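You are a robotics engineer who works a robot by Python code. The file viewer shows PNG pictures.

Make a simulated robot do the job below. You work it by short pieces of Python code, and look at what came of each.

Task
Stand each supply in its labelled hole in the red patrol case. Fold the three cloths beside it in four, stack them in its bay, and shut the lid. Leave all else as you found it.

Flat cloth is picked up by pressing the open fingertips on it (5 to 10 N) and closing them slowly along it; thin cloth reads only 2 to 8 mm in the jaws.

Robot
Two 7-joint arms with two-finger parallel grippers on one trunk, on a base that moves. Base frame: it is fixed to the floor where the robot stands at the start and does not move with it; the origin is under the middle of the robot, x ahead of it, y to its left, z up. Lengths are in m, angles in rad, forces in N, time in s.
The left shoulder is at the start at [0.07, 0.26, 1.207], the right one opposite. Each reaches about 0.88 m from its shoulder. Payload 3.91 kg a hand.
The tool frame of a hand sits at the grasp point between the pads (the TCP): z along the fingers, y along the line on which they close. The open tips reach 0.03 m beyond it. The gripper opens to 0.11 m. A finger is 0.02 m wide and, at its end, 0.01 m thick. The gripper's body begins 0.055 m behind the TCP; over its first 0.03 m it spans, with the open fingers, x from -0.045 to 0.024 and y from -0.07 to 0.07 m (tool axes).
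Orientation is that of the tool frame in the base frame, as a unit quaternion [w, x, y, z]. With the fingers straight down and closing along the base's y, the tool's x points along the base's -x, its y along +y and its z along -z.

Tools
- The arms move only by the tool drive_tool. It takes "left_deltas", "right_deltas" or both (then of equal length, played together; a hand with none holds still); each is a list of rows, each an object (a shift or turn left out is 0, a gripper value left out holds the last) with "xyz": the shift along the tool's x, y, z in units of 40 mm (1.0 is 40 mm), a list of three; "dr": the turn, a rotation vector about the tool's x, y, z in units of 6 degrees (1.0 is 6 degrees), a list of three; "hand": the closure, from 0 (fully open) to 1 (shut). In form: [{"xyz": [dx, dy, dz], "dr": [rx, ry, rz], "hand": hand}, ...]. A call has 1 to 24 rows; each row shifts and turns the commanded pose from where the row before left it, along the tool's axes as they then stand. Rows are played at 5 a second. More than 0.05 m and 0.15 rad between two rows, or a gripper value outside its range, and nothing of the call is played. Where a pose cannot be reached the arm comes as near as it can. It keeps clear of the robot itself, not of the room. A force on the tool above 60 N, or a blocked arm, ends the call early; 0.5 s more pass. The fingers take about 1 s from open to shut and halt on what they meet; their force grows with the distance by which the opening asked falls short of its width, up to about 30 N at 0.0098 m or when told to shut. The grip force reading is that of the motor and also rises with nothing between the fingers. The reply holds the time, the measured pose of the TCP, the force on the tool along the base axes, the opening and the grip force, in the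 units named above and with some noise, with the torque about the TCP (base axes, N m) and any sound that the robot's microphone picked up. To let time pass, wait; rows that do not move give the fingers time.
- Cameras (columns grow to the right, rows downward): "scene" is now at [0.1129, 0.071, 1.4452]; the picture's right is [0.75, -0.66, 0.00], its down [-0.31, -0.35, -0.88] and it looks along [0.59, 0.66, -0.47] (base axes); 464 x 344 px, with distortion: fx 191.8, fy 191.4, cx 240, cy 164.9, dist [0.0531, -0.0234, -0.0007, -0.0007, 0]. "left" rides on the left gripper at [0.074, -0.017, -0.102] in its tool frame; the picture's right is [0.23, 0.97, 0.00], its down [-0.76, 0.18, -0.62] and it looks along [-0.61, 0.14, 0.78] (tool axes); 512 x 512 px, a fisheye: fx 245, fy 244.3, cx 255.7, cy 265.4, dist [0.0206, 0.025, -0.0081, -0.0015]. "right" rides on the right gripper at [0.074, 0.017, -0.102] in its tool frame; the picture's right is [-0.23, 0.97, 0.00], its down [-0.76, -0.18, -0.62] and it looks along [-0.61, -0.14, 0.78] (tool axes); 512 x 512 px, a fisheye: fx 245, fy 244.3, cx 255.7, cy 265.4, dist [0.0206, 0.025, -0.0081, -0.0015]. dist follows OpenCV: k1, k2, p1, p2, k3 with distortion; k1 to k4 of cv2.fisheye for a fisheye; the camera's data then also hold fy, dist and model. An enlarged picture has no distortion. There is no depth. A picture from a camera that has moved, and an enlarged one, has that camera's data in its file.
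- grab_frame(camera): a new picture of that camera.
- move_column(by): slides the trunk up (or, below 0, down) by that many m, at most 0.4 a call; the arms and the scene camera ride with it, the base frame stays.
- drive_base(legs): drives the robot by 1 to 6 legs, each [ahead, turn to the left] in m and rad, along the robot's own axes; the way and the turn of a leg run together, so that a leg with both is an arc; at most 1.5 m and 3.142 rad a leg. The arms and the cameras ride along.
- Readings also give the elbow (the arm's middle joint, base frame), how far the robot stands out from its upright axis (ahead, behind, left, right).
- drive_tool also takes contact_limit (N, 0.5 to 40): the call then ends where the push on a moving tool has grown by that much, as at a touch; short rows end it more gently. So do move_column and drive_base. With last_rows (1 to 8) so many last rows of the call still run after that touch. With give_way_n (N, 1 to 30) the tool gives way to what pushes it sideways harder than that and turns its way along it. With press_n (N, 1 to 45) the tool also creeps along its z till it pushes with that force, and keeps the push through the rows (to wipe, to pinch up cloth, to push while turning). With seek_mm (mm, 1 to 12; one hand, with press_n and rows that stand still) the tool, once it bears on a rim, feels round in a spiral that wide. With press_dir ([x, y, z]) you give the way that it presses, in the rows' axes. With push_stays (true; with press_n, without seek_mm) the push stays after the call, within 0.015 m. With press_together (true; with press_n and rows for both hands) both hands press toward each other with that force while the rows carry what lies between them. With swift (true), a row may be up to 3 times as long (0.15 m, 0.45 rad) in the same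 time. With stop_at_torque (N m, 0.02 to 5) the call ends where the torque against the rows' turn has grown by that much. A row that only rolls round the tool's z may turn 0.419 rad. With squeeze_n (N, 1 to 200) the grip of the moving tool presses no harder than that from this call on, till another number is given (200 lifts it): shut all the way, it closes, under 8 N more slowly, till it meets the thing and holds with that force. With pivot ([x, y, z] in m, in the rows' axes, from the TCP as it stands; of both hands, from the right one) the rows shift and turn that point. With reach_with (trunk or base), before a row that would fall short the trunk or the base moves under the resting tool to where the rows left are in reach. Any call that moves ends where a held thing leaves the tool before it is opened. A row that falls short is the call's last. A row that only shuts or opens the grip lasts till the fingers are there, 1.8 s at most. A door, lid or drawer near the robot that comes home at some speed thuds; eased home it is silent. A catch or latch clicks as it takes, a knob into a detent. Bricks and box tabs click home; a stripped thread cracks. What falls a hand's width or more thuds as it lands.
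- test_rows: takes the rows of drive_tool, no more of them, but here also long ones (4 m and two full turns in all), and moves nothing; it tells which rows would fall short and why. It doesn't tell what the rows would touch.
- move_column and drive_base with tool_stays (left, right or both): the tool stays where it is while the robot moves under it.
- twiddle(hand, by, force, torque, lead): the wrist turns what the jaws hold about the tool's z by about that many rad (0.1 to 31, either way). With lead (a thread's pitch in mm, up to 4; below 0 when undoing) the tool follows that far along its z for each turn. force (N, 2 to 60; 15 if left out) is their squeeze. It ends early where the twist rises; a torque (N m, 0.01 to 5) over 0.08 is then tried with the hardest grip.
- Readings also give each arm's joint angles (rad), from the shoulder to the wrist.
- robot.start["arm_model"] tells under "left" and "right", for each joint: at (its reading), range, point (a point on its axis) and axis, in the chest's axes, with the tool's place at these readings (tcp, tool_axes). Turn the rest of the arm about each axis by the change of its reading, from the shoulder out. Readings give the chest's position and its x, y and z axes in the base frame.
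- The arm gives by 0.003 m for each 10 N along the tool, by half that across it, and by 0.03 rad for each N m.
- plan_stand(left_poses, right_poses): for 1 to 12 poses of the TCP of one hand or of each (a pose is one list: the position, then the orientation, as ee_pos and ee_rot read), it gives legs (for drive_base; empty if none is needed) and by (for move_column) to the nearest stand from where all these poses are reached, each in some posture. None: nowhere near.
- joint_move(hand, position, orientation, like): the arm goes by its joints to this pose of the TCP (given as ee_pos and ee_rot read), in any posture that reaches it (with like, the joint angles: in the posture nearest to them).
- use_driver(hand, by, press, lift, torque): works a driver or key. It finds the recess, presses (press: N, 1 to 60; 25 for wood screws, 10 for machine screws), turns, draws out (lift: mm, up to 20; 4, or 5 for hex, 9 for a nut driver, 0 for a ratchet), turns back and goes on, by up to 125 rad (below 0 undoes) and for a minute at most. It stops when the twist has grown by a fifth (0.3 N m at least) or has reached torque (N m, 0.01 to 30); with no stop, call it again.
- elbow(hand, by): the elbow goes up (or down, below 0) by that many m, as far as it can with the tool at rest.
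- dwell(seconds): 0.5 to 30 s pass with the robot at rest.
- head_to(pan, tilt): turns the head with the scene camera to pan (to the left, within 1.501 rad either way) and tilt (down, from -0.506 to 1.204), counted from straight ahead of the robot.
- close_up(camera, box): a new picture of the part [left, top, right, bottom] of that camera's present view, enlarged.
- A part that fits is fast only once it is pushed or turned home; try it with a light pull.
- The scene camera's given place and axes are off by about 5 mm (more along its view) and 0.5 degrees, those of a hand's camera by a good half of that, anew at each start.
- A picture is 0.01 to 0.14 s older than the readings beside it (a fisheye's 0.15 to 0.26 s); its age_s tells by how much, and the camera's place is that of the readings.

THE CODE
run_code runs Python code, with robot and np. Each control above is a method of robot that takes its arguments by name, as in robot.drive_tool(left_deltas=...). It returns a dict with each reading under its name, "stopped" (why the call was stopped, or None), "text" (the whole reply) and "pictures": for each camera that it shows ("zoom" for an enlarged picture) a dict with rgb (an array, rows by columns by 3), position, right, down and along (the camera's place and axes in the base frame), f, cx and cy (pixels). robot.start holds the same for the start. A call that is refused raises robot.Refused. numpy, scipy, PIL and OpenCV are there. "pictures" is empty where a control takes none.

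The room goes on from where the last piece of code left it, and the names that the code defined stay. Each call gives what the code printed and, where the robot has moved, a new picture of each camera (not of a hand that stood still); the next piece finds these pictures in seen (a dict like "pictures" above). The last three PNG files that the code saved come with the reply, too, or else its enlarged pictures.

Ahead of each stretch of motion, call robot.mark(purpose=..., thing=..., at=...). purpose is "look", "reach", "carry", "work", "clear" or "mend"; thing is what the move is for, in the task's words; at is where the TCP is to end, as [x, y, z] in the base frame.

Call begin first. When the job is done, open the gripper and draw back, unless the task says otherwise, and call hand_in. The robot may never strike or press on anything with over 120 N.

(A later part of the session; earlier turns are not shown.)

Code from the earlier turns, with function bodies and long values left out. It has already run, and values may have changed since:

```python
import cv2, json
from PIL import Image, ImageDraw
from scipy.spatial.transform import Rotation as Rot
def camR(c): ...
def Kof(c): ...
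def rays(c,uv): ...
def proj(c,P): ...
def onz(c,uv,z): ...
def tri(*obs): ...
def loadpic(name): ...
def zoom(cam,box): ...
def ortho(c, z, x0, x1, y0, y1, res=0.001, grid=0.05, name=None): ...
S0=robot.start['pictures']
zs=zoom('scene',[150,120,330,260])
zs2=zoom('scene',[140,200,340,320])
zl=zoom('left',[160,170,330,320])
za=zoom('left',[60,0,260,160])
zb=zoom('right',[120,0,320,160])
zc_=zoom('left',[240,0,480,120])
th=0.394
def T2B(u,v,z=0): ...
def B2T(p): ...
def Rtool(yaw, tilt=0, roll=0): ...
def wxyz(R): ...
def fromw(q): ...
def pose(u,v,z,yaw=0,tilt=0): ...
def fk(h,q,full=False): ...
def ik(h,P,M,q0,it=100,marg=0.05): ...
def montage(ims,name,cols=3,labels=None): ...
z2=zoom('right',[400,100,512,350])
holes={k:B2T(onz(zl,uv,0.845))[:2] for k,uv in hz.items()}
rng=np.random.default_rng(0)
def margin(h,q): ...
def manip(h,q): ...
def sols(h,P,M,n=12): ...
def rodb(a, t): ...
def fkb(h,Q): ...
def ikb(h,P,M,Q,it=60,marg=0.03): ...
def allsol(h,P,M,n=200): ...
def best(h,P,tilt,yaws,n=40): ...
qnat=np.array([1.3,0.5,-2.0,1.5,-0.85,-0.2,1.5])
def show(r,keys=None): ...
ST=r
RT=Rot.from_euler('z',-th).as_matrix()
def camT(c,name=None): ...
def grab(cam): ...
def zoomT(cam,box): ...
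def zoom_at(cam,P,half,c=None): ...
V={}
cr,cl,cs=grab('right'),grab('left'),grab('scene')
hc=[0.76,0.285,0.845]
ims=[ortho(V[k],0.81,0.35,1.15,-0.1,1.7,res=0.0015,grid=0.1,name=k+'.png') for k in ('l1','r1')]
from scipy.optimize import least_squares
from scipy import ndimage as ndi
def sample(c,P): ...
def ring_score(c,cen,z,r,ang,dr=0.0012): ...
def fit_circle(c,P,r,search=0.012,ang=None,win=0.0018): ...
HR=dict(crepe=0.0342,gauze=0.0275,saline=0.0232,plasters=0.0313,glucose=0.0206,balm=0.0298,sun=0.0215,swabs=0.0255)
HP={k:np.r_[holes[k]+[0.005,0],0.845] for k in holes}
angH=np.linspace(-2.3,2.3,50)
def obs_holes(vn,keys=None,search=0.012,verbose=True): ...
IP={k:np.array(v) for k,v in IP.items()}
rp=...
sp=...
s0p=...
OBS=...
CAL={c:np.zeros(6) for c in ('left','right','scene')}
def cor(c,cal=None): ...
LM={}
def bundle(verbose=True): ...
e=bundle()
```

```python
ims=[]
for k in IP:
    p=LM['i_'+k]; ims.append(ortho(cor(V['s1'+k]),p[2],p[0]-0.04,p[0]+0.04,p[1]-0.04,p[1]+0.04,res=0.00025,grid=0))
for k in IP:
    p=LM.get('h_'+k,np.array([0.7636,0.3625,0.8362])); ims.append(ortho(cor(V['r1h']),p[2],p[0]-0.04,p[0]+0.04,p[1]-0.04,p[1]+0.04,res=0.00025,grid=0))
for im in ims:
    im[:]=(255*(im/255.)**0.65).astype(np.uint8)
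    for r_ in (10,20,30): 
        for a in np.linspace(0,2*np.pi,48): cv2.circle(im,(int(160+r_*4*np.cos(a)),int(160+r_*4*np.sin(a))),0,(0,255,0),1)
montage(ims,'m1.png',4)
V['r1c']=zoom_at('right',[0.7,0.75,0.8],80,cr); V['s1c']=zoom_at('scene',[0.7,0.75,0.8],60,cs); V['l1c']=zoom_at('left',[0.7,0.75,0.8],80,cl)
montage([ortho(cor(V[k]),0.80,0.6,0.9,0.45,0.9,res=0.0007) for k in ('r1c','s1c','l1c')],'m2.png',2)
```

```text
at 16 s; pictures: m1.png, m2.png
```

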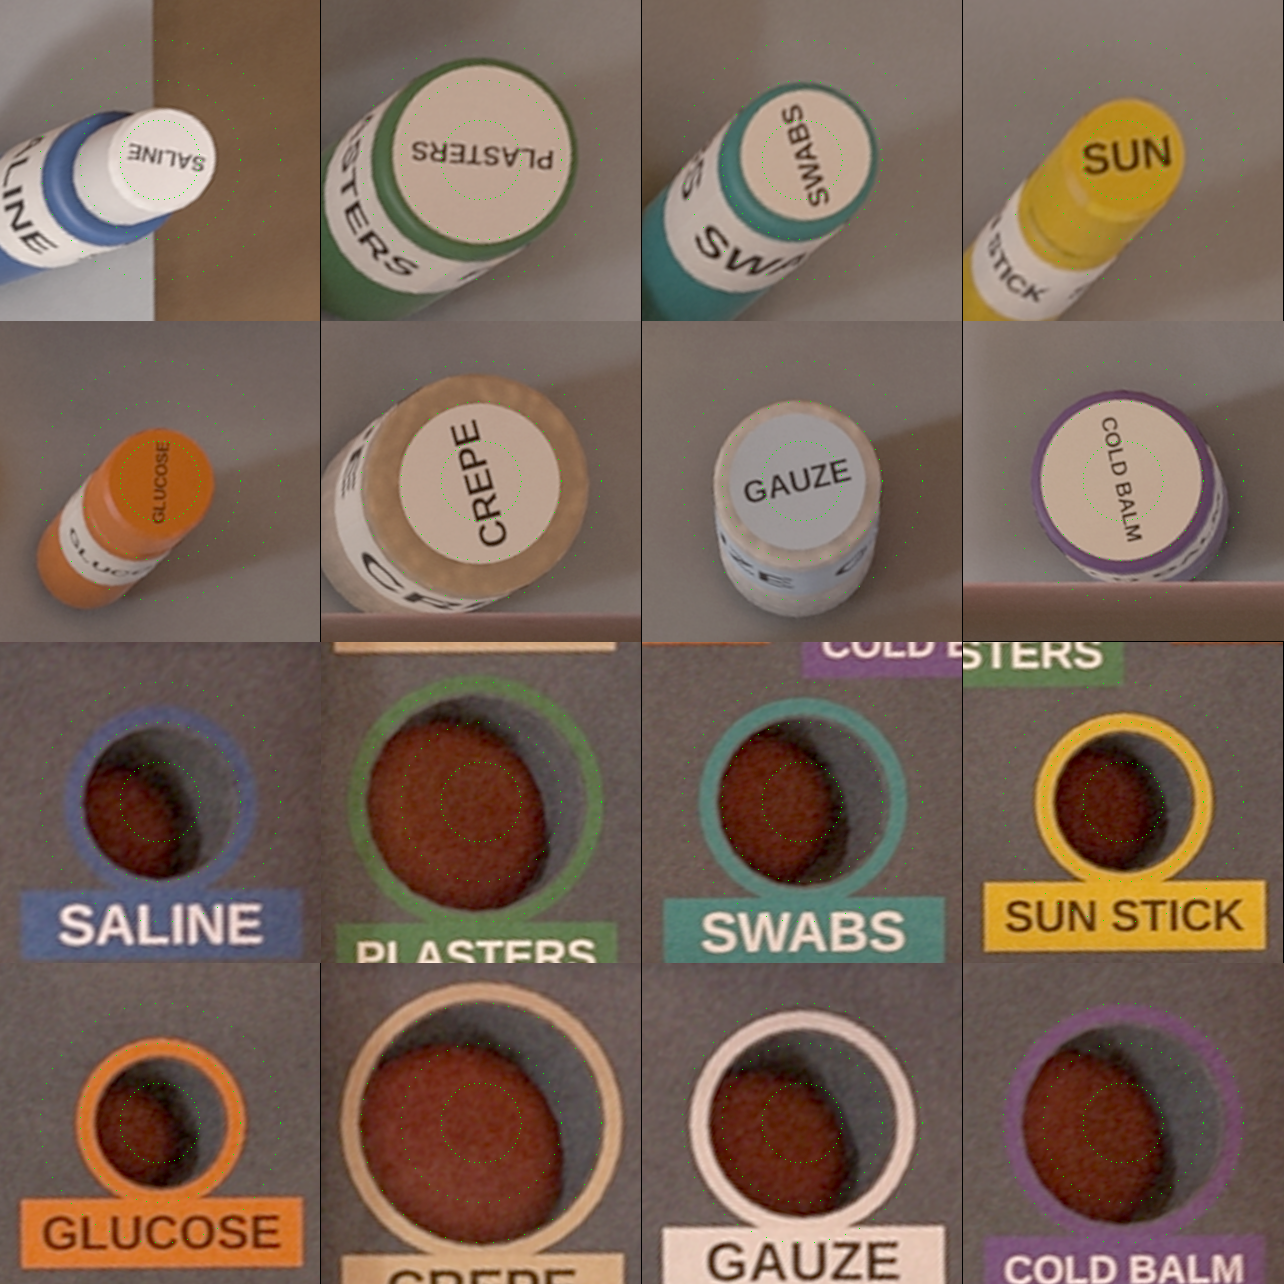

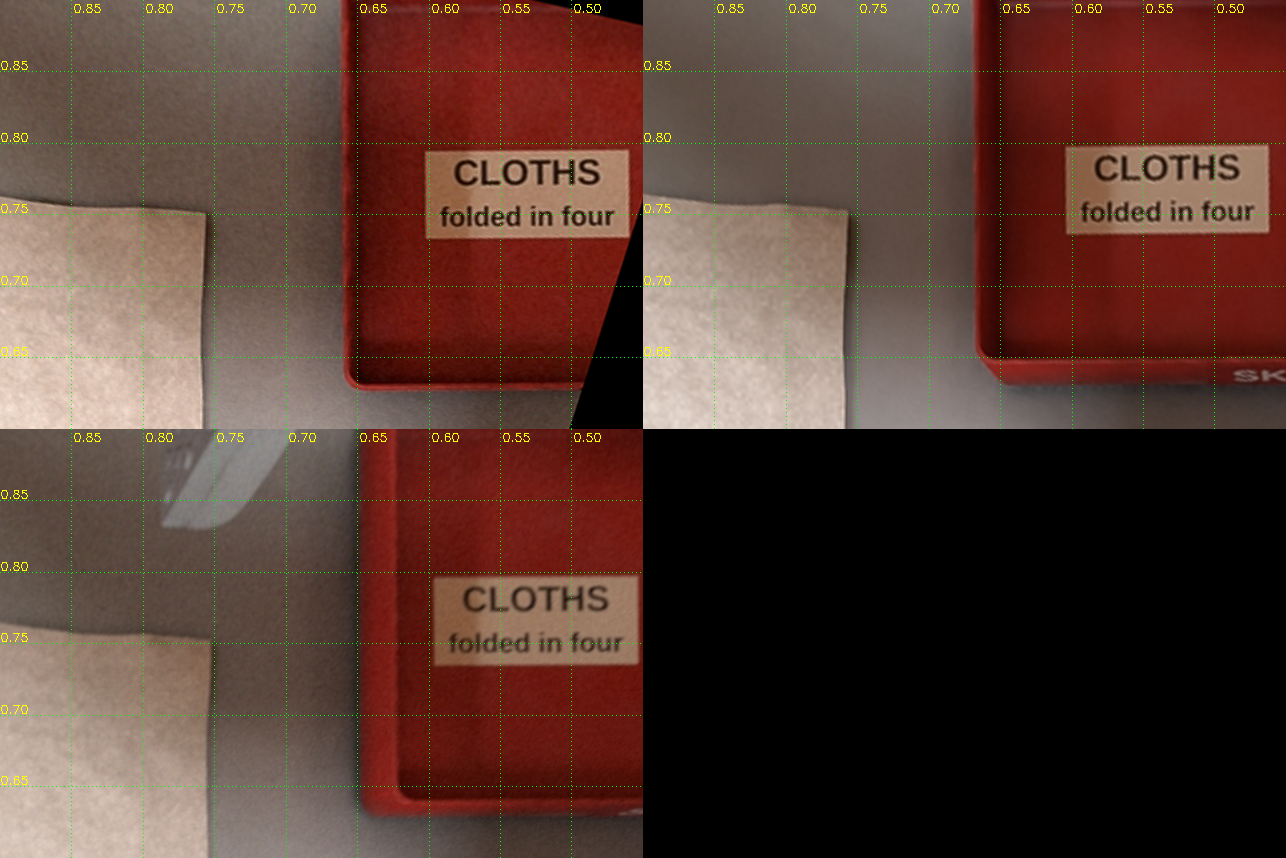

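```python
LM['h_plasters']=np.array([0.7636,0.3638,0.8362]); HP['plasters']=LM['h_plasters'].copy()
RAD=dict(saline=0.0165,plasters=0.0245,swabs=0.0185,sun=0.0145,glucose=0.0135,crepe=0.0275,gauze=0.0205,balm=0.0225)
RTr=Rot.from_matrix(RT)
CMD={}; HAND={'left':0.0,'right':0.0}; LOG=[]
def meas(h,r=None):
    r=r or ST; return RT@np.array(r[h+'_ee_pos']),RTr*fromw(r[h+'_ee_rot'])
def sync(r,hands=('left','right')):
    global ST; ST=r
    for h in hands: CMD[h]=meas(h,r)
sync(ST)
def toB(p): return [float(x) for x in RT.T@np.asarray(p)]
def mark(purpose,thing,at): robot.mark(purpose=purpose,thing=thing,at=toB(at))
def chest():
    return RT@np.array(ST['chest position']),RT@np.array(ST['chest axes']).T
def inchest(P,R):
    c,A=chest(); return A.T@(np.asarray(P)-c),A.T@R.as_matrix()
def rows_from(h,poses,start=None):
    p,R=start or CMD[h]; rows=[]
    for P,Q,g in poses:
        row={'xyz':[float(x) for x in R.inv().apply(np.asarray(P)-p)/0.04],'dr':[float(x) for x in (R.inv()*Q).as_rotvec()/np.radians(6)]}
        if g is not None: row['hand']=float(np.clip(g,0,1))
        rows.append(row); p,R=np.asarray(P),Q
    return rows
def clos(w): return 1-w/0.11
def dense(p0,pts,blend):
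    # polyline with rounded corners; returns points and the fractional waypoint index
    W=[np.asarray(p0,float)]+[np.asarray(p,float) for p in pts]; n=len(W)-1
    L=[np.linalg.norm(W[i+1]-W[i]) for i in range(n)]
    bl=[0]+[blend[i] if np.ndim(blend) else blend for i in range(n-1)]+[0]
    fa=[0]*(n+1); fb=[0]*(n+1)
    for i in range(1,n):
        fa[i]=min(bl[i]/max(L[i-1],1e-9),0.5 if i>1 else 0.9); fb[i]=min(bl[i]/max(L[i],1e-9),0.5 if i<n-1 else 0.9)
    X=[];S=[]
    for i in range(n):
        for t in np.linspace(fb[i],1-fa[i+1],30): X.append(W[i]+(W[i+1]-W[i])*t); S.append(i+t)
        if i<n-1:
            a=W[i+1]+(W[i]-W[i+1])*fa[i+1]; b=W[i+1]+(W[i+2]-W[i+1])*fb[i+1]
            for t in np.linspace(0,1,20)[1:-1]:
                X.append((1-t)**2*a+2*t*(1-t)*W[i+1]+t*t*b); S.append((i+1-fa[i+1])*(1-t)+(i+1+fb[i+1])*t)
    return np.array(X),np.array(S)
def path(h,wps,step=0.04,rstep=0.12,blend=0.04,n=None,start=None,g0=None,ease=0.6):
    # wps: (pos, rot or None, closure or None)
    p0,R0=start or CMD[h]; Rs=[R0]; G=[HAND[h] if g0 is None else g0]
    for w in wps:
        Rs.append(w[1] if len(w)>1 and w[1] is not None else Rs[-1]); G.append(w[2] if len(w)>2 and w[2] is not None else G[-1])
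    X,S=dense(p0,[w[0] for w in wps],blend)
    rv=[(Rs[i].inv()*Rs[i+1]).as_rotvec() for i in range(len(wps))]
    ang=np.interp(S,np.arange(len(Rs)),np.r_[0,np.cumsum([np.linalg.norm(v) for v in rv])])
    ds=np.maximum(np.linalg.norm(np.diff(X,axis=0),axis=1)/step,np.diff(ang)/rstep)+1e-9
    cs=np.r_[0,np.cumsum(ds)]; tot=cs[-1]
    if n is None: n=max(1,int(np.ceil(tot+(2*ease if tot>1 else 0))))
    w=np.ones(n)
    if n>=3: w[0]=1-ease*0.8; w[-1]=1-ease
    if n>=6: w[-2]=1-ease*0.4; w[1]=1-ease*0.1
    tt=np.cumsum(w)/w.sum()*tot; out=[]
    for t in tt:
        s=np.interp(t,cs,S); P=np.array([np.interp(t,cs,X[:,k]) for k in range(3)])
        i=min(int(s),len(wps)-1); out.append((P,Rs[i]*Rot.from_rotvec(rv[i]*(s-i)),float(np.interp(s,np.arange(len(G)),G))))
    return out
def play(plan,quiet=False,**kw):
    # plan: {hand: poses}
    global ST
    n=len(next(iter(plan.values()))); k=int(np.ceil(n/24)); cuts=np.linspace(0,n,k+1).round().astype(int)
    for a,b in zip(cuts[:-1],cuts[1:]):
        args={h+'_deltas':rows_from(h,ps[a:b]) for h,ps in plan.items()}
        r=robot.drive_tool(**args,**kw); ST=r; LOG.append(r); bad=False
        for h,ps in plan.items():
            m=meas(h,r); err=np.linalg.norm(m[0]-ps[b-1][0]); ea=(m[1].inv()*ps[b-1][1]).magnitude()
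            if r['stopped'] or err>0.008 or kw.get('press_n') or kw.get('give_way_n'): CMD[h]=m
            else: CMD[h]=(np.asarray(ps[b-1][0]),ps[b-1][1])
            if ps[b-1][2] is not None and not r['stopped']: HAND[h]=ps[b-1][2]
            if not quiet or r['stopped'] or err>0.008: print(h,'at',m[0],'err',np.round((m[0]-ps[b-1][0])*1000,1),round(ea,3),'F',np.round(RT@np.array(r[h+'_force']),1),'open',r[h+'_opening'],r[h+'_finger_force'],'q',np.round(r[h+'_joint angles'],2))
            if err>0.015 and not(kw.get('press_n') or kw.get('give_way_n')): bad=True
        ex=[l for l in r['text'].split('\n') if l.split(':')[0] not in robot.start and l.strip()]
        if ex: print('  >>',ex)
        if r['stopped'] or bad: print('STOP',r['stopped']); return False
    return True
def go(h,wps,step=0.04,rstep=0.12,blend=0.04,n=None,quiet=False,**kw):
    return play({h:path(h,wps,step,rstep,blend,n)},quiet,**kw)
def grip(h,g,**kw):
    return play({h:[(CMD[h][0],CMD[h][1],g)]},**kw)
def test(h,poses):
    poses=poses if len(poses)<=24 else [poses[i] for i in np.linspace(0,len(poses)-1,24).round().astype(int)]
    return robot.test_rows(**{h+'_deltas':rows_from(h,poses)})['text']
def famsol(h,P,R,n=60,seed=None,sd=0.35):
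    p,M=inchest(P,R); s=qnat.copy() if seed is None else np.array(seed)
    Q,e,mg,sv,pts=ikb(h,p,M,s+rng.normal(0,sd,(n,7)),40); ok=(e<1e-3)&(Q[:,2]<-0.8)
    if not ok.any(): return 0,None
    sc=np.where(ok,np.minimum(mg,5*sv),-1); i=sc.argmax(); return sc[i],Q[i]
TILT=0.25
def graspP(k,R,at=None,dz=0):
    top=LM['i_'+k][2] if k!='saline' else 0.861
    ztip=0.839; zm=(ztip+top)/2; zt=R.apply([0,0,1]); xy=(LM['i_'+k] if at is None else at)[:2]
    G=np.r_[xy,zm+dz]; d=(zm-ztip)/(-zt[2])
    return G+zt*(d-0.03)
for k in IP:
    print(k.ljust(9),'pick ',' '.join('%.2f'%famsol('right',graspP(k,Rtool(y,TILT)),Rtool(y,TILT))[0] for y in np.arange(-0.3,1.6,0.3)),' place',' '.join('%.2f'%famsol('right',graspP(k,Rtool(y,TILT),LM['h_'+k],0.045),Rtool(y,TILT))[0] for y in np.arange(-0.3,1.6,0.3)))
```

```text
saline    pick  0.46 0.51 0.56 0.61 0.66 0.67 0.66  place 0.46 0.55 0.55 0.53 0.49 0.45 0.39
plasters  pick  0.42 0.46 0.52 0.58 0.64 0.68 0.67  place 0.11 0.32 0.55 0.61 0.63 0.61 0.58
swabs     pick  0.62 0.66 0.67 0.65 0.62 0.59 0.55  place 0.04 0.35 0.51 0.56 0.62 0.67 0.65
sun       pick  0.49 0.48 0.46 0.42 0.37 0.30 0.22  place 0.00 0.16 0.45 0.55 0.60 0.63 0.62
glucose   pick  0.19 0.20 0.26 0.31 0.37 0.45 0.51  place 0.18 0.42 0.60 0.65 0.65 0.62 0.59
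crepe     pick  0.13 0.07 0.09 0.14 0.21 0.29 0.36  place 0.35 0.47 0.49 0.49 0.46 0.42 0.37
gauze     pick  0.03 0.07 0.30 0.33 0.37 0.42 0.48  place 0.39 0.53 0.54 0.52 0.49 0.45 0.40
balm      pick  0.23 0.25 0.29 0.27 0.26 0.34 0.39  place 0.30 0.54 0.65 0.67 0.65 0.62 0.58
at 16 s; pictures: none, as the robot has not moved
```

```python
def graspP(k,R,at=None,dz=0):
    top=LM['i_'+k][2] if k!='saline' else 0.861
    ztip=max(0.839,top-0.028); zm=(ztip+top)/2; zt=R.apply([0,0,1]); xy=(LM['i_'+k] if at is None else at)[:2]
    G=np.r_[xy,zm+dz]; d=(zm-ztip)/(-zt[2])
    return G+zt*(d-0.03)
def jmove(h,P,R,like=None):
    kw={} if like is None else {'like':[float(x) for x in like]}
    r=robot.joint_move(hand=h,position=toB(P),orientation=[float(x) for x in wxyz(RTr.inv()*R)],**kw)
    sync(r,[h]); LOG.append(r); print(h,'at',CMD[h][0],'err',np.round((CMD[h][0]-P)*1000,1),'q',r[h+'_joint angles'],'t',r['time_s'],r['stopped'])
    if np.linalg.norm(CMD[h][0]-P)<0.004: CMD[h]=(np.asarray(P),R)
    return r
R=Rtool(1.2,TILT); P=graspP('gauze',R)+[0,0,0.13]
sc,q=famsol('right',P,R); print(sc,q)
mark('reach','gauze',graspP('gauze',R))
jmove('right',P,R,q)
```

```text
0.2575738828177574 [ 1.3447  0.0555 -1.9978  2.2557 -1.2021 -0.6569  2.4889]
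right at [0.5292 0.4379 1.0019] err [0.6 0.5 0.2] q [1.354, 0.054, -2.009, 2.255, -1.185, -0.656, 2.487] t 22.5 None
at 22 s; pictures: scene, right
```

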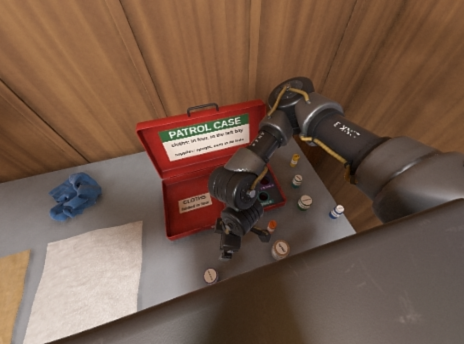

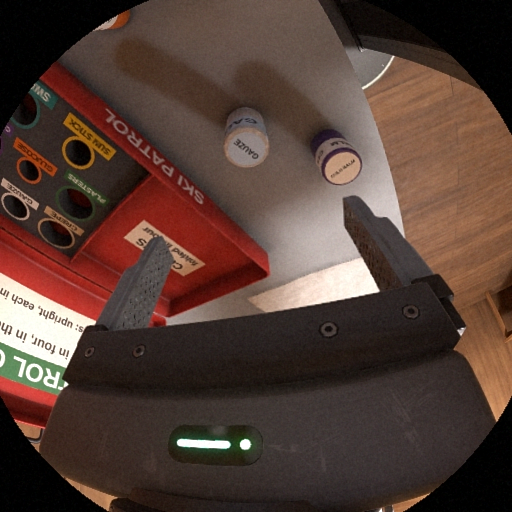

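```python
LR=dict(saline=0.0130,plasters=0.0225,swabs=0.0165,sun=0.0140,glucose=0.0130,crepe=0.0200,gauze=0.0168,balm=0.0200)
cnt=[0]
def look_marks(cam,hs=(),its=(),half=45,add=True):
    c=grab(cam); ims=[]
    for n in ['h_'+k for k in hs]+['i_'+k for k in its]:
        p=LM[n]; k=n[2:]; d=np.linalg.norm(p-c['position'])
        hf=np.clip(245*0.06/d*1.2,25,90) if cam!='scene' else 20
        cnt[0]+=1; vn='v%d'%cnt[0]; V[vn]=zoom_at(cam,p,hf,c); cc=cor(V[vn])
        r0=HR[k]*1.02 if n[0]=='h' else LR[k]
        C,r,e=fit_circle(cc,p,r0,0.004,angH if n[0]=='h' else None,win=0.0012)
        ok=e<0.0003 and abs(r-r0)<0.0009
        print(n,'off',np.round((C-p)[:2]*1000,1),'r',round(r*1000,1),round(e*1000,2),ok)
        if ok and add: OBS.append((n,vn,proj(cc,C)[0]))
        im=ortho(cc,p[2],p[0]-0.04,p[0]+0.04,p[1]-0.04,p[1]+0.04,res=0.0004,grid=0)
        cv2.circle(im,(int((p[1]+0.04-C[1])/0.0004),int((p[0]+0.04-C[0])/0.0004)),int(r/0.0004),(0,255,0),1); ims.append(im)
    montage(ims,'m1.png',4)
look_marks('right',['sun','glucose','crepe','gauze','plasters'],['gauze','balm'])
e=bundle()
```

```text
h_sun off [-2.1 -2.9] r 21.9 0.01 True
h_glucose off [-2.9 -3.4] r 20.9 0.02 True
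h_crepe off [-3.  -4.2] r 34.7 0.01 True
h_gauze off [-3.6 -3.9] r 27.8 0.01 True
h_plasters off [-2.4 -3.3] r 31.7 0.11 True
i_gauze off [-0.3 -0.5] r 16.9 0.08 True
i_balm off [0.2 0.4] r 20.2 0.04 True
left [ 0.1  1.3 -1.4] [-0.08  0.04  0.16]
right [2.9 3.2 3.4] [ 0.34 -0.2   0.08]
scene [-0.8 -0.7  0.6] [-0.32  0.18  0.33]
h_balm [0.765  0.2033 0.836 ] 1 0.0
h_crepe [0.8514 0.3631 0.836 ] 6 1.1
h_gauze [0.8519 0.2811 0.836 ] 6 1.2
h_glucose [0.7639 0.2807 0.836 ] 7 0.9
h_plasters [0.7634 0.3621 0.836 ] 1 0.0
h_saline [0.8528 0.2041 0.836 ] 1 0.0
h_sun [0.6878 0.3275 0.836 ] 7 0.7
h_swabs [0.6884 0.2377 0.836 ] 6 0.7
i_balm [0.4609 0.5194 0.8613] 5 1.6
i_crepe [0.4669 0.2586 0.8772] 5 1.3
i_gauze [0.5304 0.4406 0.873 ] 5 1.8
i_glucose [0.5525 0.2572 0.8825] 4 0.6
i_plasters [0.6087 0.0787 0.8621] 4 2.3
i_saline [ 0.533  -0.022   0.8794] 4 2.1
i_sun [0.8264 0.0178 0.8697] 3 0.5
i_swabs [0.7146 0.0613 0.8647] 3 0.9
at 22 s; pictures: m1.png
```

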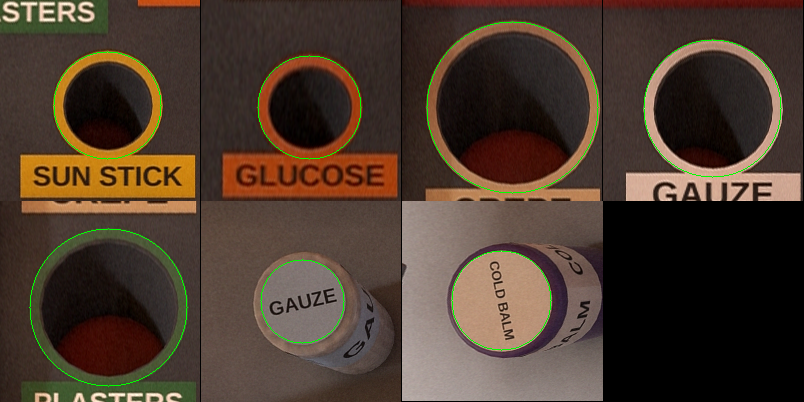

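```python
H='right'; HELD={}
def pick(k,yaw,via=None,sq=10):
    R=Rtool(yaw,TILT); P=graspP(k,R); g=clos(2*RAD[k]+0.028)
    mark('reach',NAME[k],P)
    wps=(via or [])+[(P+[0,0,0.075 if via else 0.06],R,g),(P+[0,0,0.02],R,g),(P,R,g)]
    if not go(H,wps,step=0.036,blend=0.035,quiet=True): return False
    ok=grip(H,1.0,squeeze_n=sq)
    HELD['R']=R; HELD['P']=P; HELD['k']=k
    HELD['off']=R.inv().apply(LM['i_'+k]-P)
    return abs(ST[H+'_opening']-2*RAD[k])<0.006
def placeP(k,R,dz):
    top=np.r_[LM['h_'+k][:2],LM['i_'+k][2]+dz]; return top-R.apply(HELD['off'])
def carry(k,yaw,dz=0.045,lift=0.105):
    R=Rtool(yaw,TILT); P0=HELD['P']; P=placeP(k,R,dz)
    mark('carry',NAME[k],placeP(k,R,0.004))
    return go(H,[(P0+[0,0,lift],HELD['R']),(np.r_[P[:2],P0[2]+lift],R),(P,R)],step=0.038,blend=0.03,quiet=True)
NAME=dict(saline='saline',plasters='plasters',swabs='swabs',sun='sun stick',glucose='glucose',crepe='crepe',gauze='gauze',balm='cold balm')
if pick('gauze',1.2):
    look_marks('right',[],['gauze','balm'],add=False)
    V['g0']=grab('right')
    carry('gauze',0.6,dz=0.05)
    print(ST['text'])
```

```text
>> ["right joints allow a turn about the tool's z of: [1.222, -5.061]"]
right at [0.5293 0.4374 0.8738] err [ 0.3  0.4 -0.2] 0.003 F [-0.2 -0.1  0.3] open 0.016 8.3 q [ 1.05  0.16 -2.08  1.9  -0.86 -0.78  1.91]
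  >> ['left_mean force: [0.41, -0.02, -0.4]', 'right_mean force: [-0.24, -0.2, 0.04]', "right joints allow a turn about the tool's z of: [1.222, -5.061]"]
at 29 s; pictures: scene, right
```

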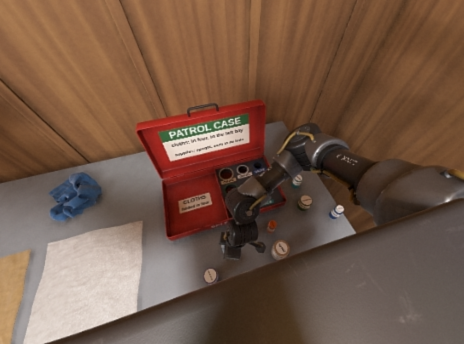

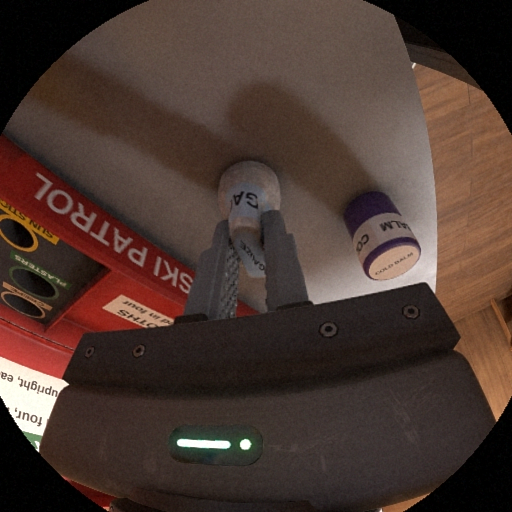

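```python
z=zoomT('right',[190,140,320,320]); print(ST['text'])
```

```text
time_s: 28.8
left_ee_pos: [0.1523, 1.1424, 1.3554]
left_ee_rot: [0.0, -0.198, 0.98, -0.001]
left_force: [0.2, -0.1, -0.4]
left_mean force: [0.41, -0.02, -0.4]
left_ft_torque: [0.01, 0.02, 0.01]
left_opening: 0.11
left_finger_force: 0.2
left_joint angles: [0.016, 2.267, 0.012, 2.033, -1.237, 0.625, 2.142]
left_elbow: [-0.084, 1.0671, 1.652]
right_ee_pos: [0.3208, 0.6071, 0.8738]
right_ee_rot: [-0.086, 0.709, -0.694, -0.089]
right_force: [-0.1, -0.2, 0.3]
right_mean force: [-0.24, -0.2, 0.04]
right_ft_torque: [0.03, -0.02, 0.0]
right_opening: 0.016
right_finger_force: 8.3
right_joint angles: [1.052, 0.161, -2.084, 1.897, -0.86, -0.775, 1.908]
right_elbow: [0.514, 0.402, 1.2079]
right joints allow a turn about the tool's z of: [1.222, -5.061]
trunk travel left (down, up): [-0.917, 0.023]
robot x, y, heading: [0.043, 0.5227, 0.398]
stands out: [0.47, 0.28, 0.63, 0.36]
chest position: [0.0397, 0.5222, 1.408]
chest axes: [[0.9219, 0.3874, -0.0001], [-0.3874, 0.9219, -0.0001], [0.0, 0.0002, 1.0]]
head pan, tilt: [-0.298, 0.948]
at 29 s; pictures: 069_zoom.png
```

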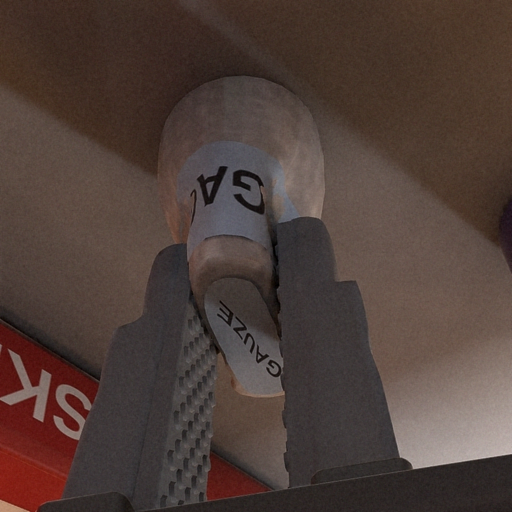

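```python
_std=set(robot.start.keys())
def extra(r): return [l for l in r['text'].split('\n') if l.split(':')[0] not in _std and l.strip() and 'joints allow' not in l and 'mean force' not in l]
import inspect
def play(plan,quiet=False,**kw):
    global ST
    n=len(next(iter(plan.values()))); k=int(np.ceil(n/24)); cuts=np.linspace(0,n,k+1).round().astype(int)
    for a,b in zip(cuts[:-1],cuts[1:]):
        args={h+'_deltas':rows_from(h,ps[a:b]) for h,ps in plan.items()}
        r=robot.drive_tool(**args,**kw); ST=r; LOG.append(r); bad=False
        soft=kw.get('press_n') or kw.get('give_way_n')
        for h,ps in plan.items():
            m=meas(h,r); err=np.linalg.norm(m[0]-ps[b-1][0]); ea=(m[1].inv()*ps[b-1][1]).magnitude()
            if r['stopped'] or err>0.008 or soft: CMD[h]=m
            else: CMD[h]=(np.asarray(ps[b-1][0]),ps[b-1][1])
            if ps[b-1][2] is not None and not r['stopped']: HAND[h]=ps[b-1][2]
            if not quiet or r['stopped'] or err>0.004: print(h,'at',m[0],'err',np.round((m[0]-ps[b-1][0])*1000,1),round(ea,3),'F',np.round(RT@np.array(r[h+'_force']),1),'open',r[h+'_opening'],r[h+'_finger_force'],'q',np.round(r[h+'_joint angles'],2))
            if err>0.015 and not soft: bad=True
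        if extra(r): print('  >>',extra(r))
        if r['stopped'] or bad: print('STOP',r['stopped']); return False
    return True
mark('reach','gauze',CMD[H][0])
grip(H,clos(0.029),squeeze_n=10)
z=zoomT('right',[190,140,320,320])
```

```text
right at [0.5294 0.4376 0.8737] err [ 0.4  0.6 -0.3] 0.006 F [-0.2  0.1  0. ] open 0.0289 0.1 q [ 1.05  0.16 -2.08  1.9  -0.86 -0.77  1.91]
at 29 s; pictures: scene, right, 071_zoom.png
```

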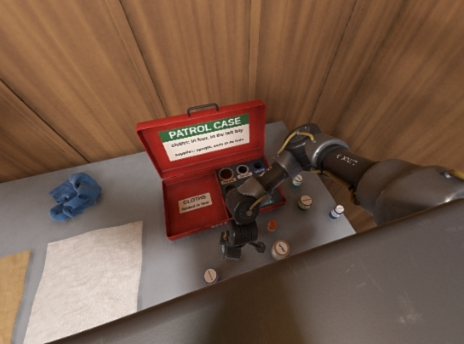

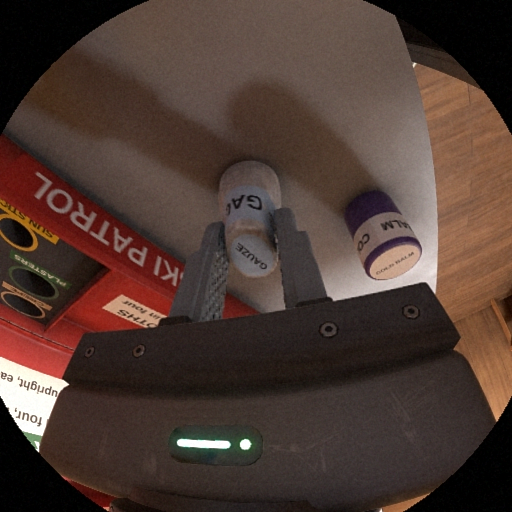

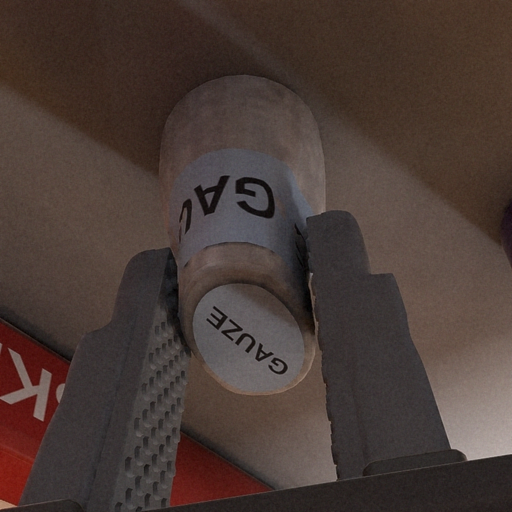

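```python
V['g0']=grab('right')
carry('gauze',0.6,dz=0.048)
print(ST['right_joint angles'],meas(H)[0])
look_marks('right',['sun','glucose','crepe','saline','plasters','balm','swabs'],[])
z=zoomT('right',[170,110,340,300])
```

```text
[1.279, 0.38, -1.895, 1.203, -0.829, -0.164, 1.784] [0.8487 0.2793 0.9217]
h_sun off [0.1 0.9] r 22.2 0.1 True
h_glucose off [0.7 1. ] r 21.1 0.02 True
h_crepe off [0.9 1.3] r 34.9 0.06 True
h_saline off [0.8 0.1] r 24.0 0.1 True
h_plasters off [0.7 1.7] r 31.9 0.1 True
h_balm off [0.2 0.2] r 30.1 0.1 True
h_swabs off [-3.4  0.6] r 25.8 0.88 False
at 33 s; pictures: scene, right, m1.png
```

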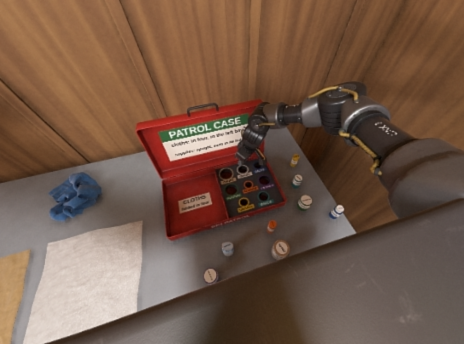

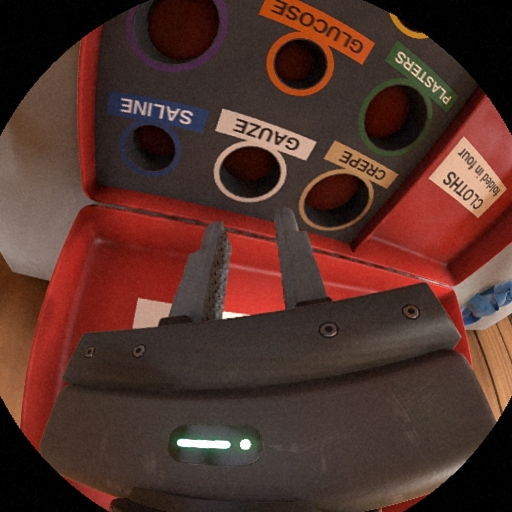

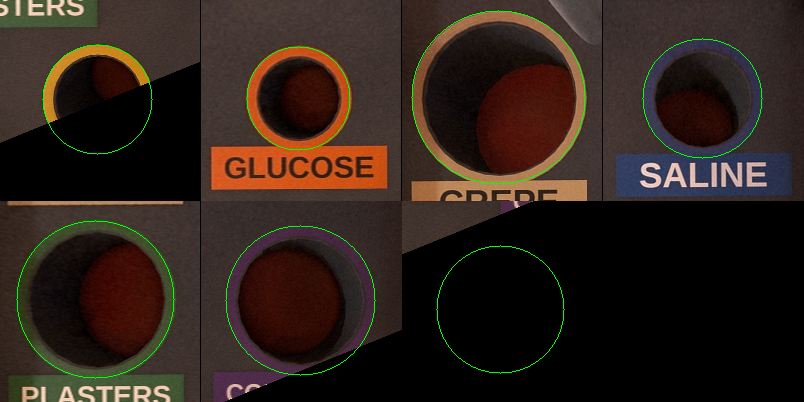

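```python
look_marks('right',['gauze'],[])
OBS[:]=[o for o in OBS if not (o[0]=='h_sun' and o[1]==[x[1] for x in OBS if x[0]=='h_sun'][-1])]
e=bundle()
for vn in sorted({o[1] for o in OBS}): print(vn,np.round(np.mean([x for x,o in zip(e,OBS) if o[1]==vn])*1000,1),end='; ')
z=zoom_at('scene',LM['i_gauze'],16); z2_=zoom_at('left',LM['i_gauze'],22)
montage([z['rgb'],z2_['rgb'],V['s1gauze']['rgb']],'m2.png')
```

```text
h_gauze off [0.9 1.3] r 28.0 0.05 True
left [ 0.   1.9 -1.9] [-0.1   0.02  0.16]
right [1.9 3.1 2.6] [ 0.24 -0.14  0.11]
scene [-0.6 -0.3  0.4] [-0.25  0.18  0.3 ]
h_balm [0.7653 0.2027 0.8368] 2 0.3
h_crepe [0.8519 0.363  0.8368] 7 1.6
h_gauze [0.8524 0.2811 0.8368] 7 1.8
h_glucose [0.7644 0.2805 0.8368] 8 1.3
h_plasters [0.764  0.3621 0.8368] 2 0.6
h_saline [0.8533 0.2033 0.8368] 2 0.3
h_sun [0.688  0.3271 0.8368] 7 0.7
h_swabs [0.6887 0.2374 0.8368] 6 0.6
i_balm [0.4613 0.519  0.8616] 5 1.3
i_crepe [0.4671 0.2583 0.8776] 5 1.1
i_gauze [0.5308 0.4401 0.8734] 5 1.6
i_glucose [0.5529 0.2569 0.883 ] 4 0.7
i_plasters [0.6091 0.0784 0.8625] 4 2.4
i_saline [ 0.5334 -0.0225  0.8795] 4 2.4
i_sun [0.8267 0.0176 0.8706] 3 0.6
i_swabs [0.715  0.0611 0.8654] 3 1.0
l0a 1.1; l0c 1.5; l0h 0.4; l1h 0.6; r0b 1.2; r0h 0.6; r1balm 0.3; r1crepe 0.2; r1gauze 0.9; r1glucose 0.5; r1h 0.5; r1plasters 0.2; r1saline 1.2; r1sun 0.3; r1swabs 0.7; s0h 0.5; s0i 1.2; s1balm 1.0; s1crepe 0.9; s1gauze 0.5; s1glucose 0.7; s1h 0.3; s1plasters 0.3; s1saline 0.8; s1sun 0.3; s1swabs 0.6; v1 0.7; v10 0.4; v11 0.1; v12 0.5; v13 0.1; v15 0.4; v2 1.3; v3 1.6; v4 1.8; v5 0.6; v6 0.6; v7 0.9; v9 0.3;
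at 33 s; pictures: m1.png, m2.png
```

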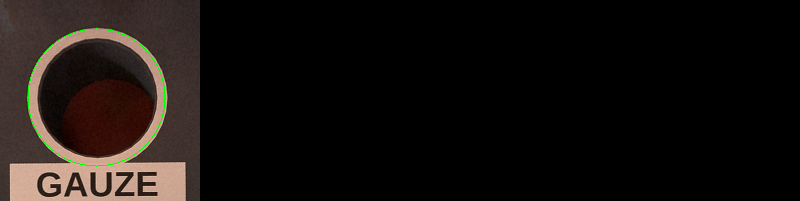

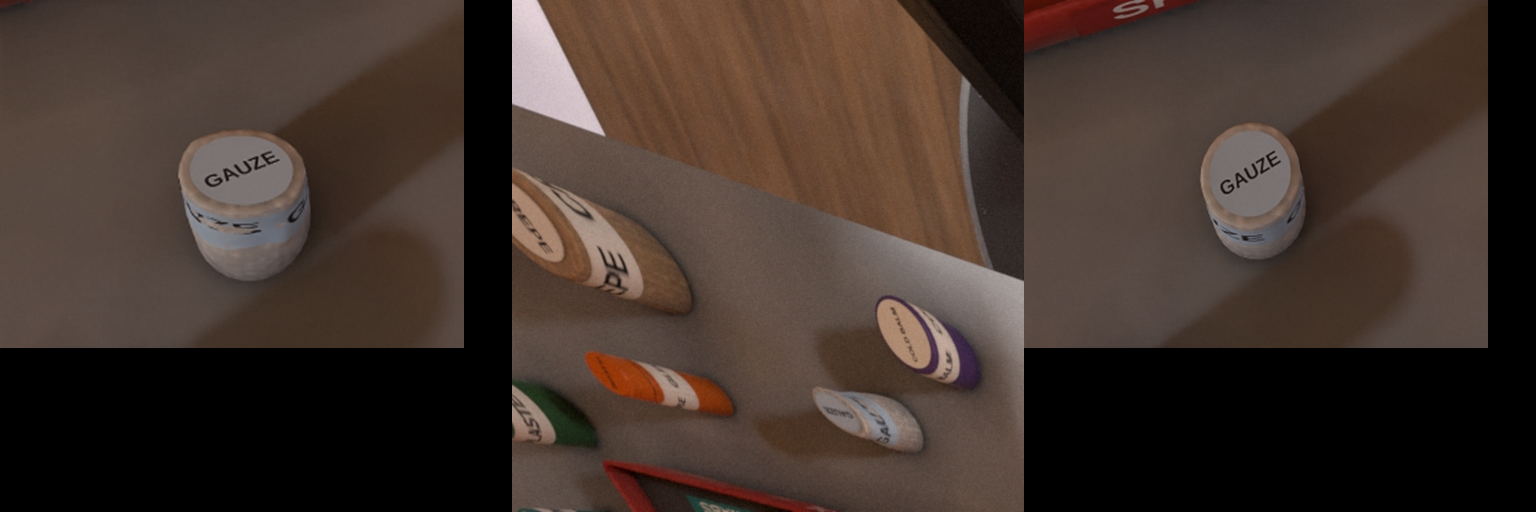

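```python
def pick(k,yaw,via=None,sq=4,tol=0.007):
    R=Rtool(yaw,TILT); P=graspP(k,R); g=clos(2*RAD[k]+0.024)
    mark('reach',NAME[k],P)
    wps=(via or [])+[(P+[0,0,0.085],R,g),(P,R,g)]
    if not go(H,wps,step=0.038,blend=0.035,quiet=True): return False
    ok=grip(H,1.0,squeeze_n=sq)
    HELD['R']=R; HELD['P']=P; HELD['k']=k
    HELD['off']=R.inv().apply(LM['i_'+k]-P)
    return abs(ST[H+'_opening']-2*RAD[k])<tol
def overlay(c,k,name='m2.png',extra_pts=None):
    cc=cor(c); im=(255*(c['rgb']/255.)**0.7).astype(np.uint8).copy(); P,R=meas(H)
    top=P+R.apply(HELD['off']); h=LM['i_'+k][2]-0.8045; a=np.linspace(0,2*np.pi,70)
    ax=(R*HELD['R'].inv()).apply([0,0,1])
    for cen,r,col in [(top,LR[k],(0,255,0)),(top-ax*h,RAD[k],(0,255,255)),(LM['h_'+k],HR[k]*1.02,(255,255,0))]:
        for u in proj(cc,cen+r*np.stack([np.cos(a),np.sin(a),0*a],1)): cv2.circle(im,(int(round(u[0])),int(round(u[1]))),1,col,-1)
    Image.fromarray(im).save(name)
p=CMD[H][0]
if pick('sun',0.3,via=[(np.array([0.825,0.25,0.965]),None,None)]):
    carry('sun',1.0,dz=0.045)
    print(ST['right_opening'],ST['right_finger_force'])
    overlay(zoomT('right',[170,100,340,300]),'sun')
```

```text
right at [0.8233 0.0164 0.8716] err [ 0.3 -0.1 -0.1] 0.002 F [-0.7 -0.2  1. ] open 0.0293 3.2 q [ 1.15  0.74 -1.91  1.01 -0.63  0.03  1.62]
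0.0295 3.7
at 42 s; pictures: scene, right, m2.png
```

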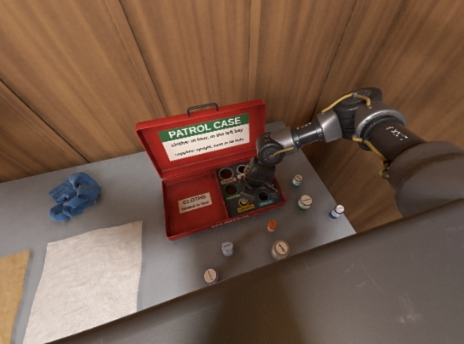

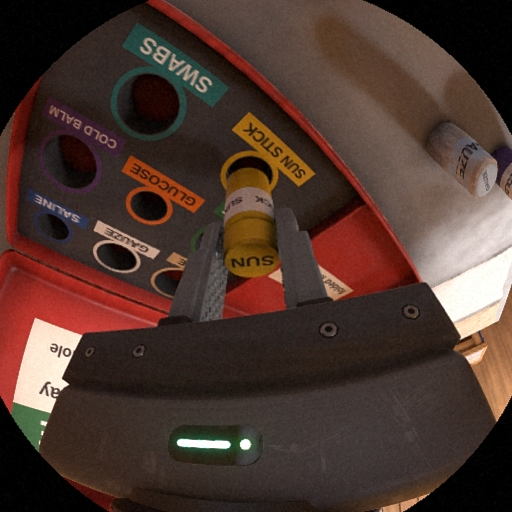

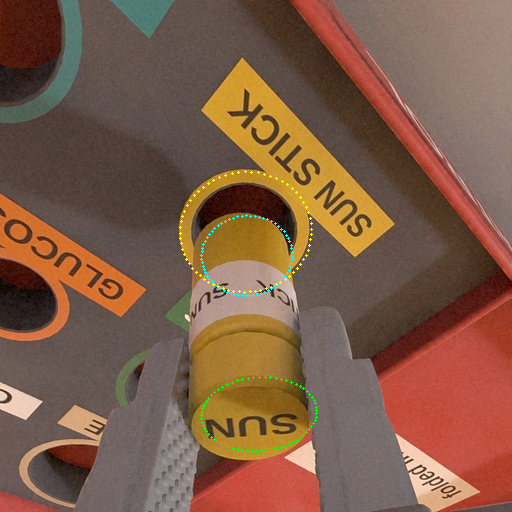

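```python
def lower(k,dz=0.003,shift=(0,0,0),lim=4):
    R=CMD[H][1]; P=placeP(k,R,dz)+np.asarray(shift); p0=CMD[H][0]
    mark('carry',NAME[k],P)
    ok=go(H,[(np.r_[P[:2],p0[2]-0.008],R),(P,R)],step=0.008,blend=0.004,contact_limit=lim)
    d=meas(H)[0][2]-placeP(k,R,0)[2]; print('dz at end',round(d,4))
    return d
R=CMD[H][1]
d=lower('sun',0.002,shift=R.apply([0,0.001,0])*[1,1,0])
```

```text
right at [0.6857 0.3244 0.8773] err [0.6 0.  3.6] 0.004 F [-0.3 -0.2 -0.3] open 0.0295 3.5 q [ 1.16  0.47 -1.97  1.68 -0.74 -0.46  1.63]
  >> ["stopped in row 7 (right hand): the force on the tool changed by as much as was asked; the commanded pose now lies on the row's line, as far along as the tool got"]
STOP stopped in row 7 (right hand): the force on the tool changed by as much as was asked; the commanded pose now lies on the row's line, as far along as the tool got
dz at end 0.0056
at 44 s; pictures: scene, right
```

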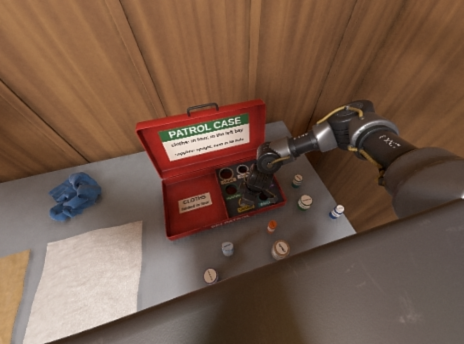

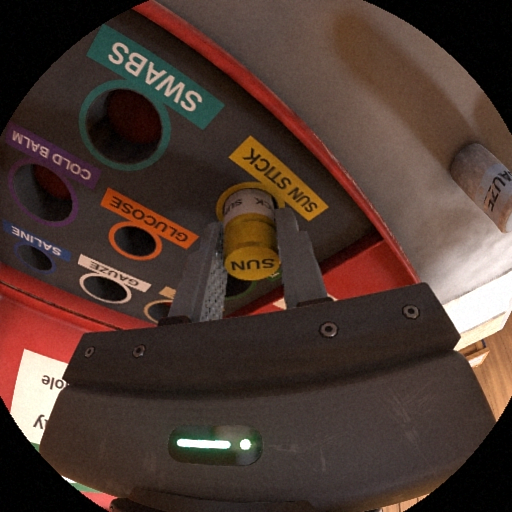

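```python
def release(k):
    mark('clear',NAME[k],CMD[H][0]+[0,0,0.08])
    grip(H,clos(2*RAD[k]+0.014),quiet=True)
    return [(CMD[H][0]+[0,0,0.085],None,None)]
def lower(k,dz=0.005,shift=(0,0,0),lim=4):
    R=CMD[H][1]; P=placeP(k,R,dz)+np.asarray(shift); p0=CMD[H][0]
    mark('carry',NAME[k],P)
    ok=go(H,[(np.r_[P[:2],p0[2]-0.008],R),(P,R)],step=0.008,blend=0.004,contact_limit=lim)
    d=meas(H)[0][2]-placeP(k,R,0)[2]; print('dz at end',round(d,4))
    return d
via=release('sun')
if pick('saline',0.9,via=via):
    carry('saline',0.6,dz=0.045)
    print(ST['right_opening'],ST['right_finger_force'])
    overlay(zoomT('right',[170,100,340,320]),'saline')
```

```text
right at [ 0.5305 -0.0269  0.8679] err [ 0.  -0.8 -0.2] 0.006 F [-0.6  0.1  1. ] open 0.0329 8.4 q [ 1.02  1.33 -2.15  1.77 -0.26 -0.16  0.92]
0.0331 4.0
at 54 s; pictures: scene, right, m2.png
```

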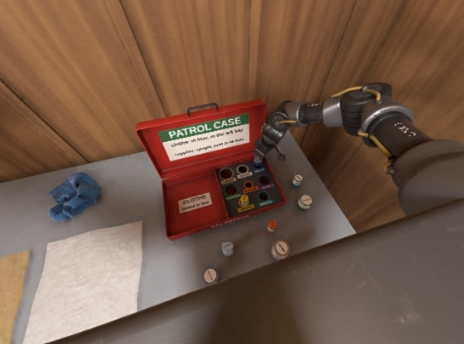

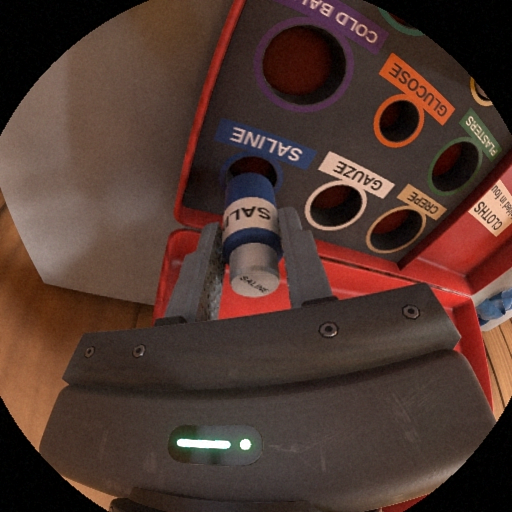

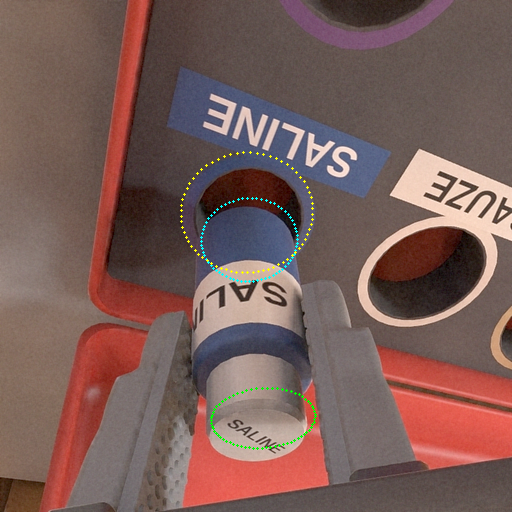

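```python
def hshift(x,y):
    R=CMD[H][1]; ex=R.apply([1,0,0])*[1,1,0]; ex/=np.linalg.norm(ex); return ex*x+R.apply([0,1,0])*y
d=lower('saline',shift=hshift(0.0015,0.001))
if d<0.009:
    via=release('saline')
    if pick('plasters',1.0,via=via):
        carry('plasters',1.1,dz=0.045)
        print(ST['right_opening'],ST['right_finger_force'])
        overlay(zoomT('right',[170,100,340,320]),'plasters')
```

```text
right at [0.8478 0.2006 0.8748] err [ 0.1 -0.1  1.7] 0.007 F [-0.1 -0.7  1.1] open 0.0331 3.6 q [ 1.19  0.48 -1.9   1.08 -0.72 -0.09  1.59]
  >> ["stopped in row 7 (right hand): the force on the tool changed by as much as was asked; the commanded pose now lies on the row's line, as far along as the tool got"]
STOP stopped in row 7 (right hand): the force on the tool changed by as much as was asked; the commanded pose now lies on the row's line, as far along as the tool got
dz at end 0.0067
right at [0.6069 0.0753 0.8685] err [0.2 0.6 0.4] 0.006 F [-0.3 -0.3  0. ] open 0.049 3.6 q [ 1.05  1.09 -2.01  1.79 -0.48 -0.29  1.07]
0.049 3.6
at 66 s; pictures: scene, right, m2.png
```

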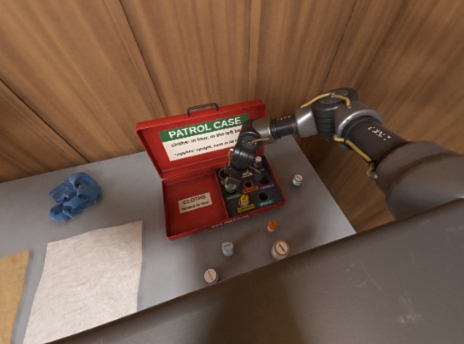

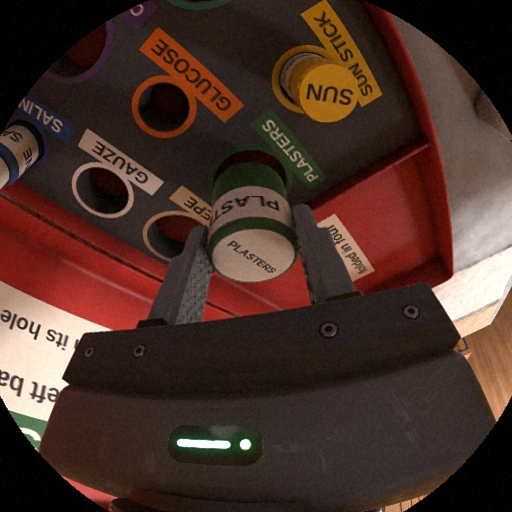

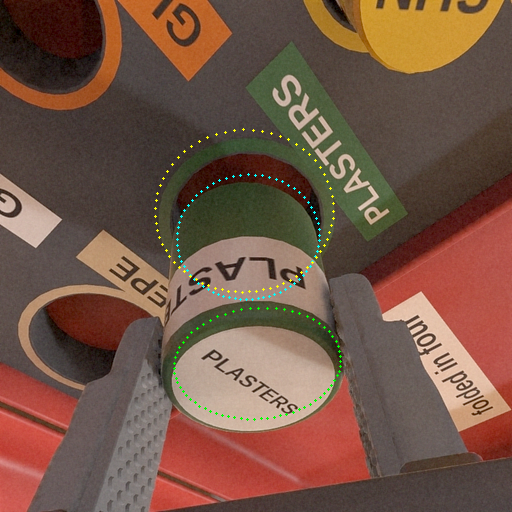

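```python
d=lower('plasters',0.0065,shift=hshift(0.0,0.001))
if d<0.0095:
    via=release('plasters')
    if pick('swabs',0.7,via=via):
        carry('swabs',1.0,dz=0.045)
        print(ST['right_opening'],ST['right_finger_force'])
        overlay(zoomT('right',[170,100,340,320]),'swabs')
z=zoom_at('scene',LM['i_gauze'],16); montage([z['rgb'],V['s1gauze']['rgb']],'m1.png',2)
```

```text
right at [0.7609 0.3585 0.8754] err [-0.2 -0.1  0.8] 0.008 F [-0.4 -0.  -0.1] open 0.049 3.4 q [ 1.18  0.32 -1.92  1.35 -0.78 -0.23  1.44]
dz at end 0.0073
right at [0.7115 0.058  0.8682] err [-0.4 -0.5  0.1] 0.007 F [-0.8 -0.5  0.7] open 0.0372 3.1 q [ 1.11  0.95 -1.94  1.5  -0.56 -0.16  1.35]
0.0374 3.3
at 78 s; pictures: scene, right, m2.png, m1.png
```

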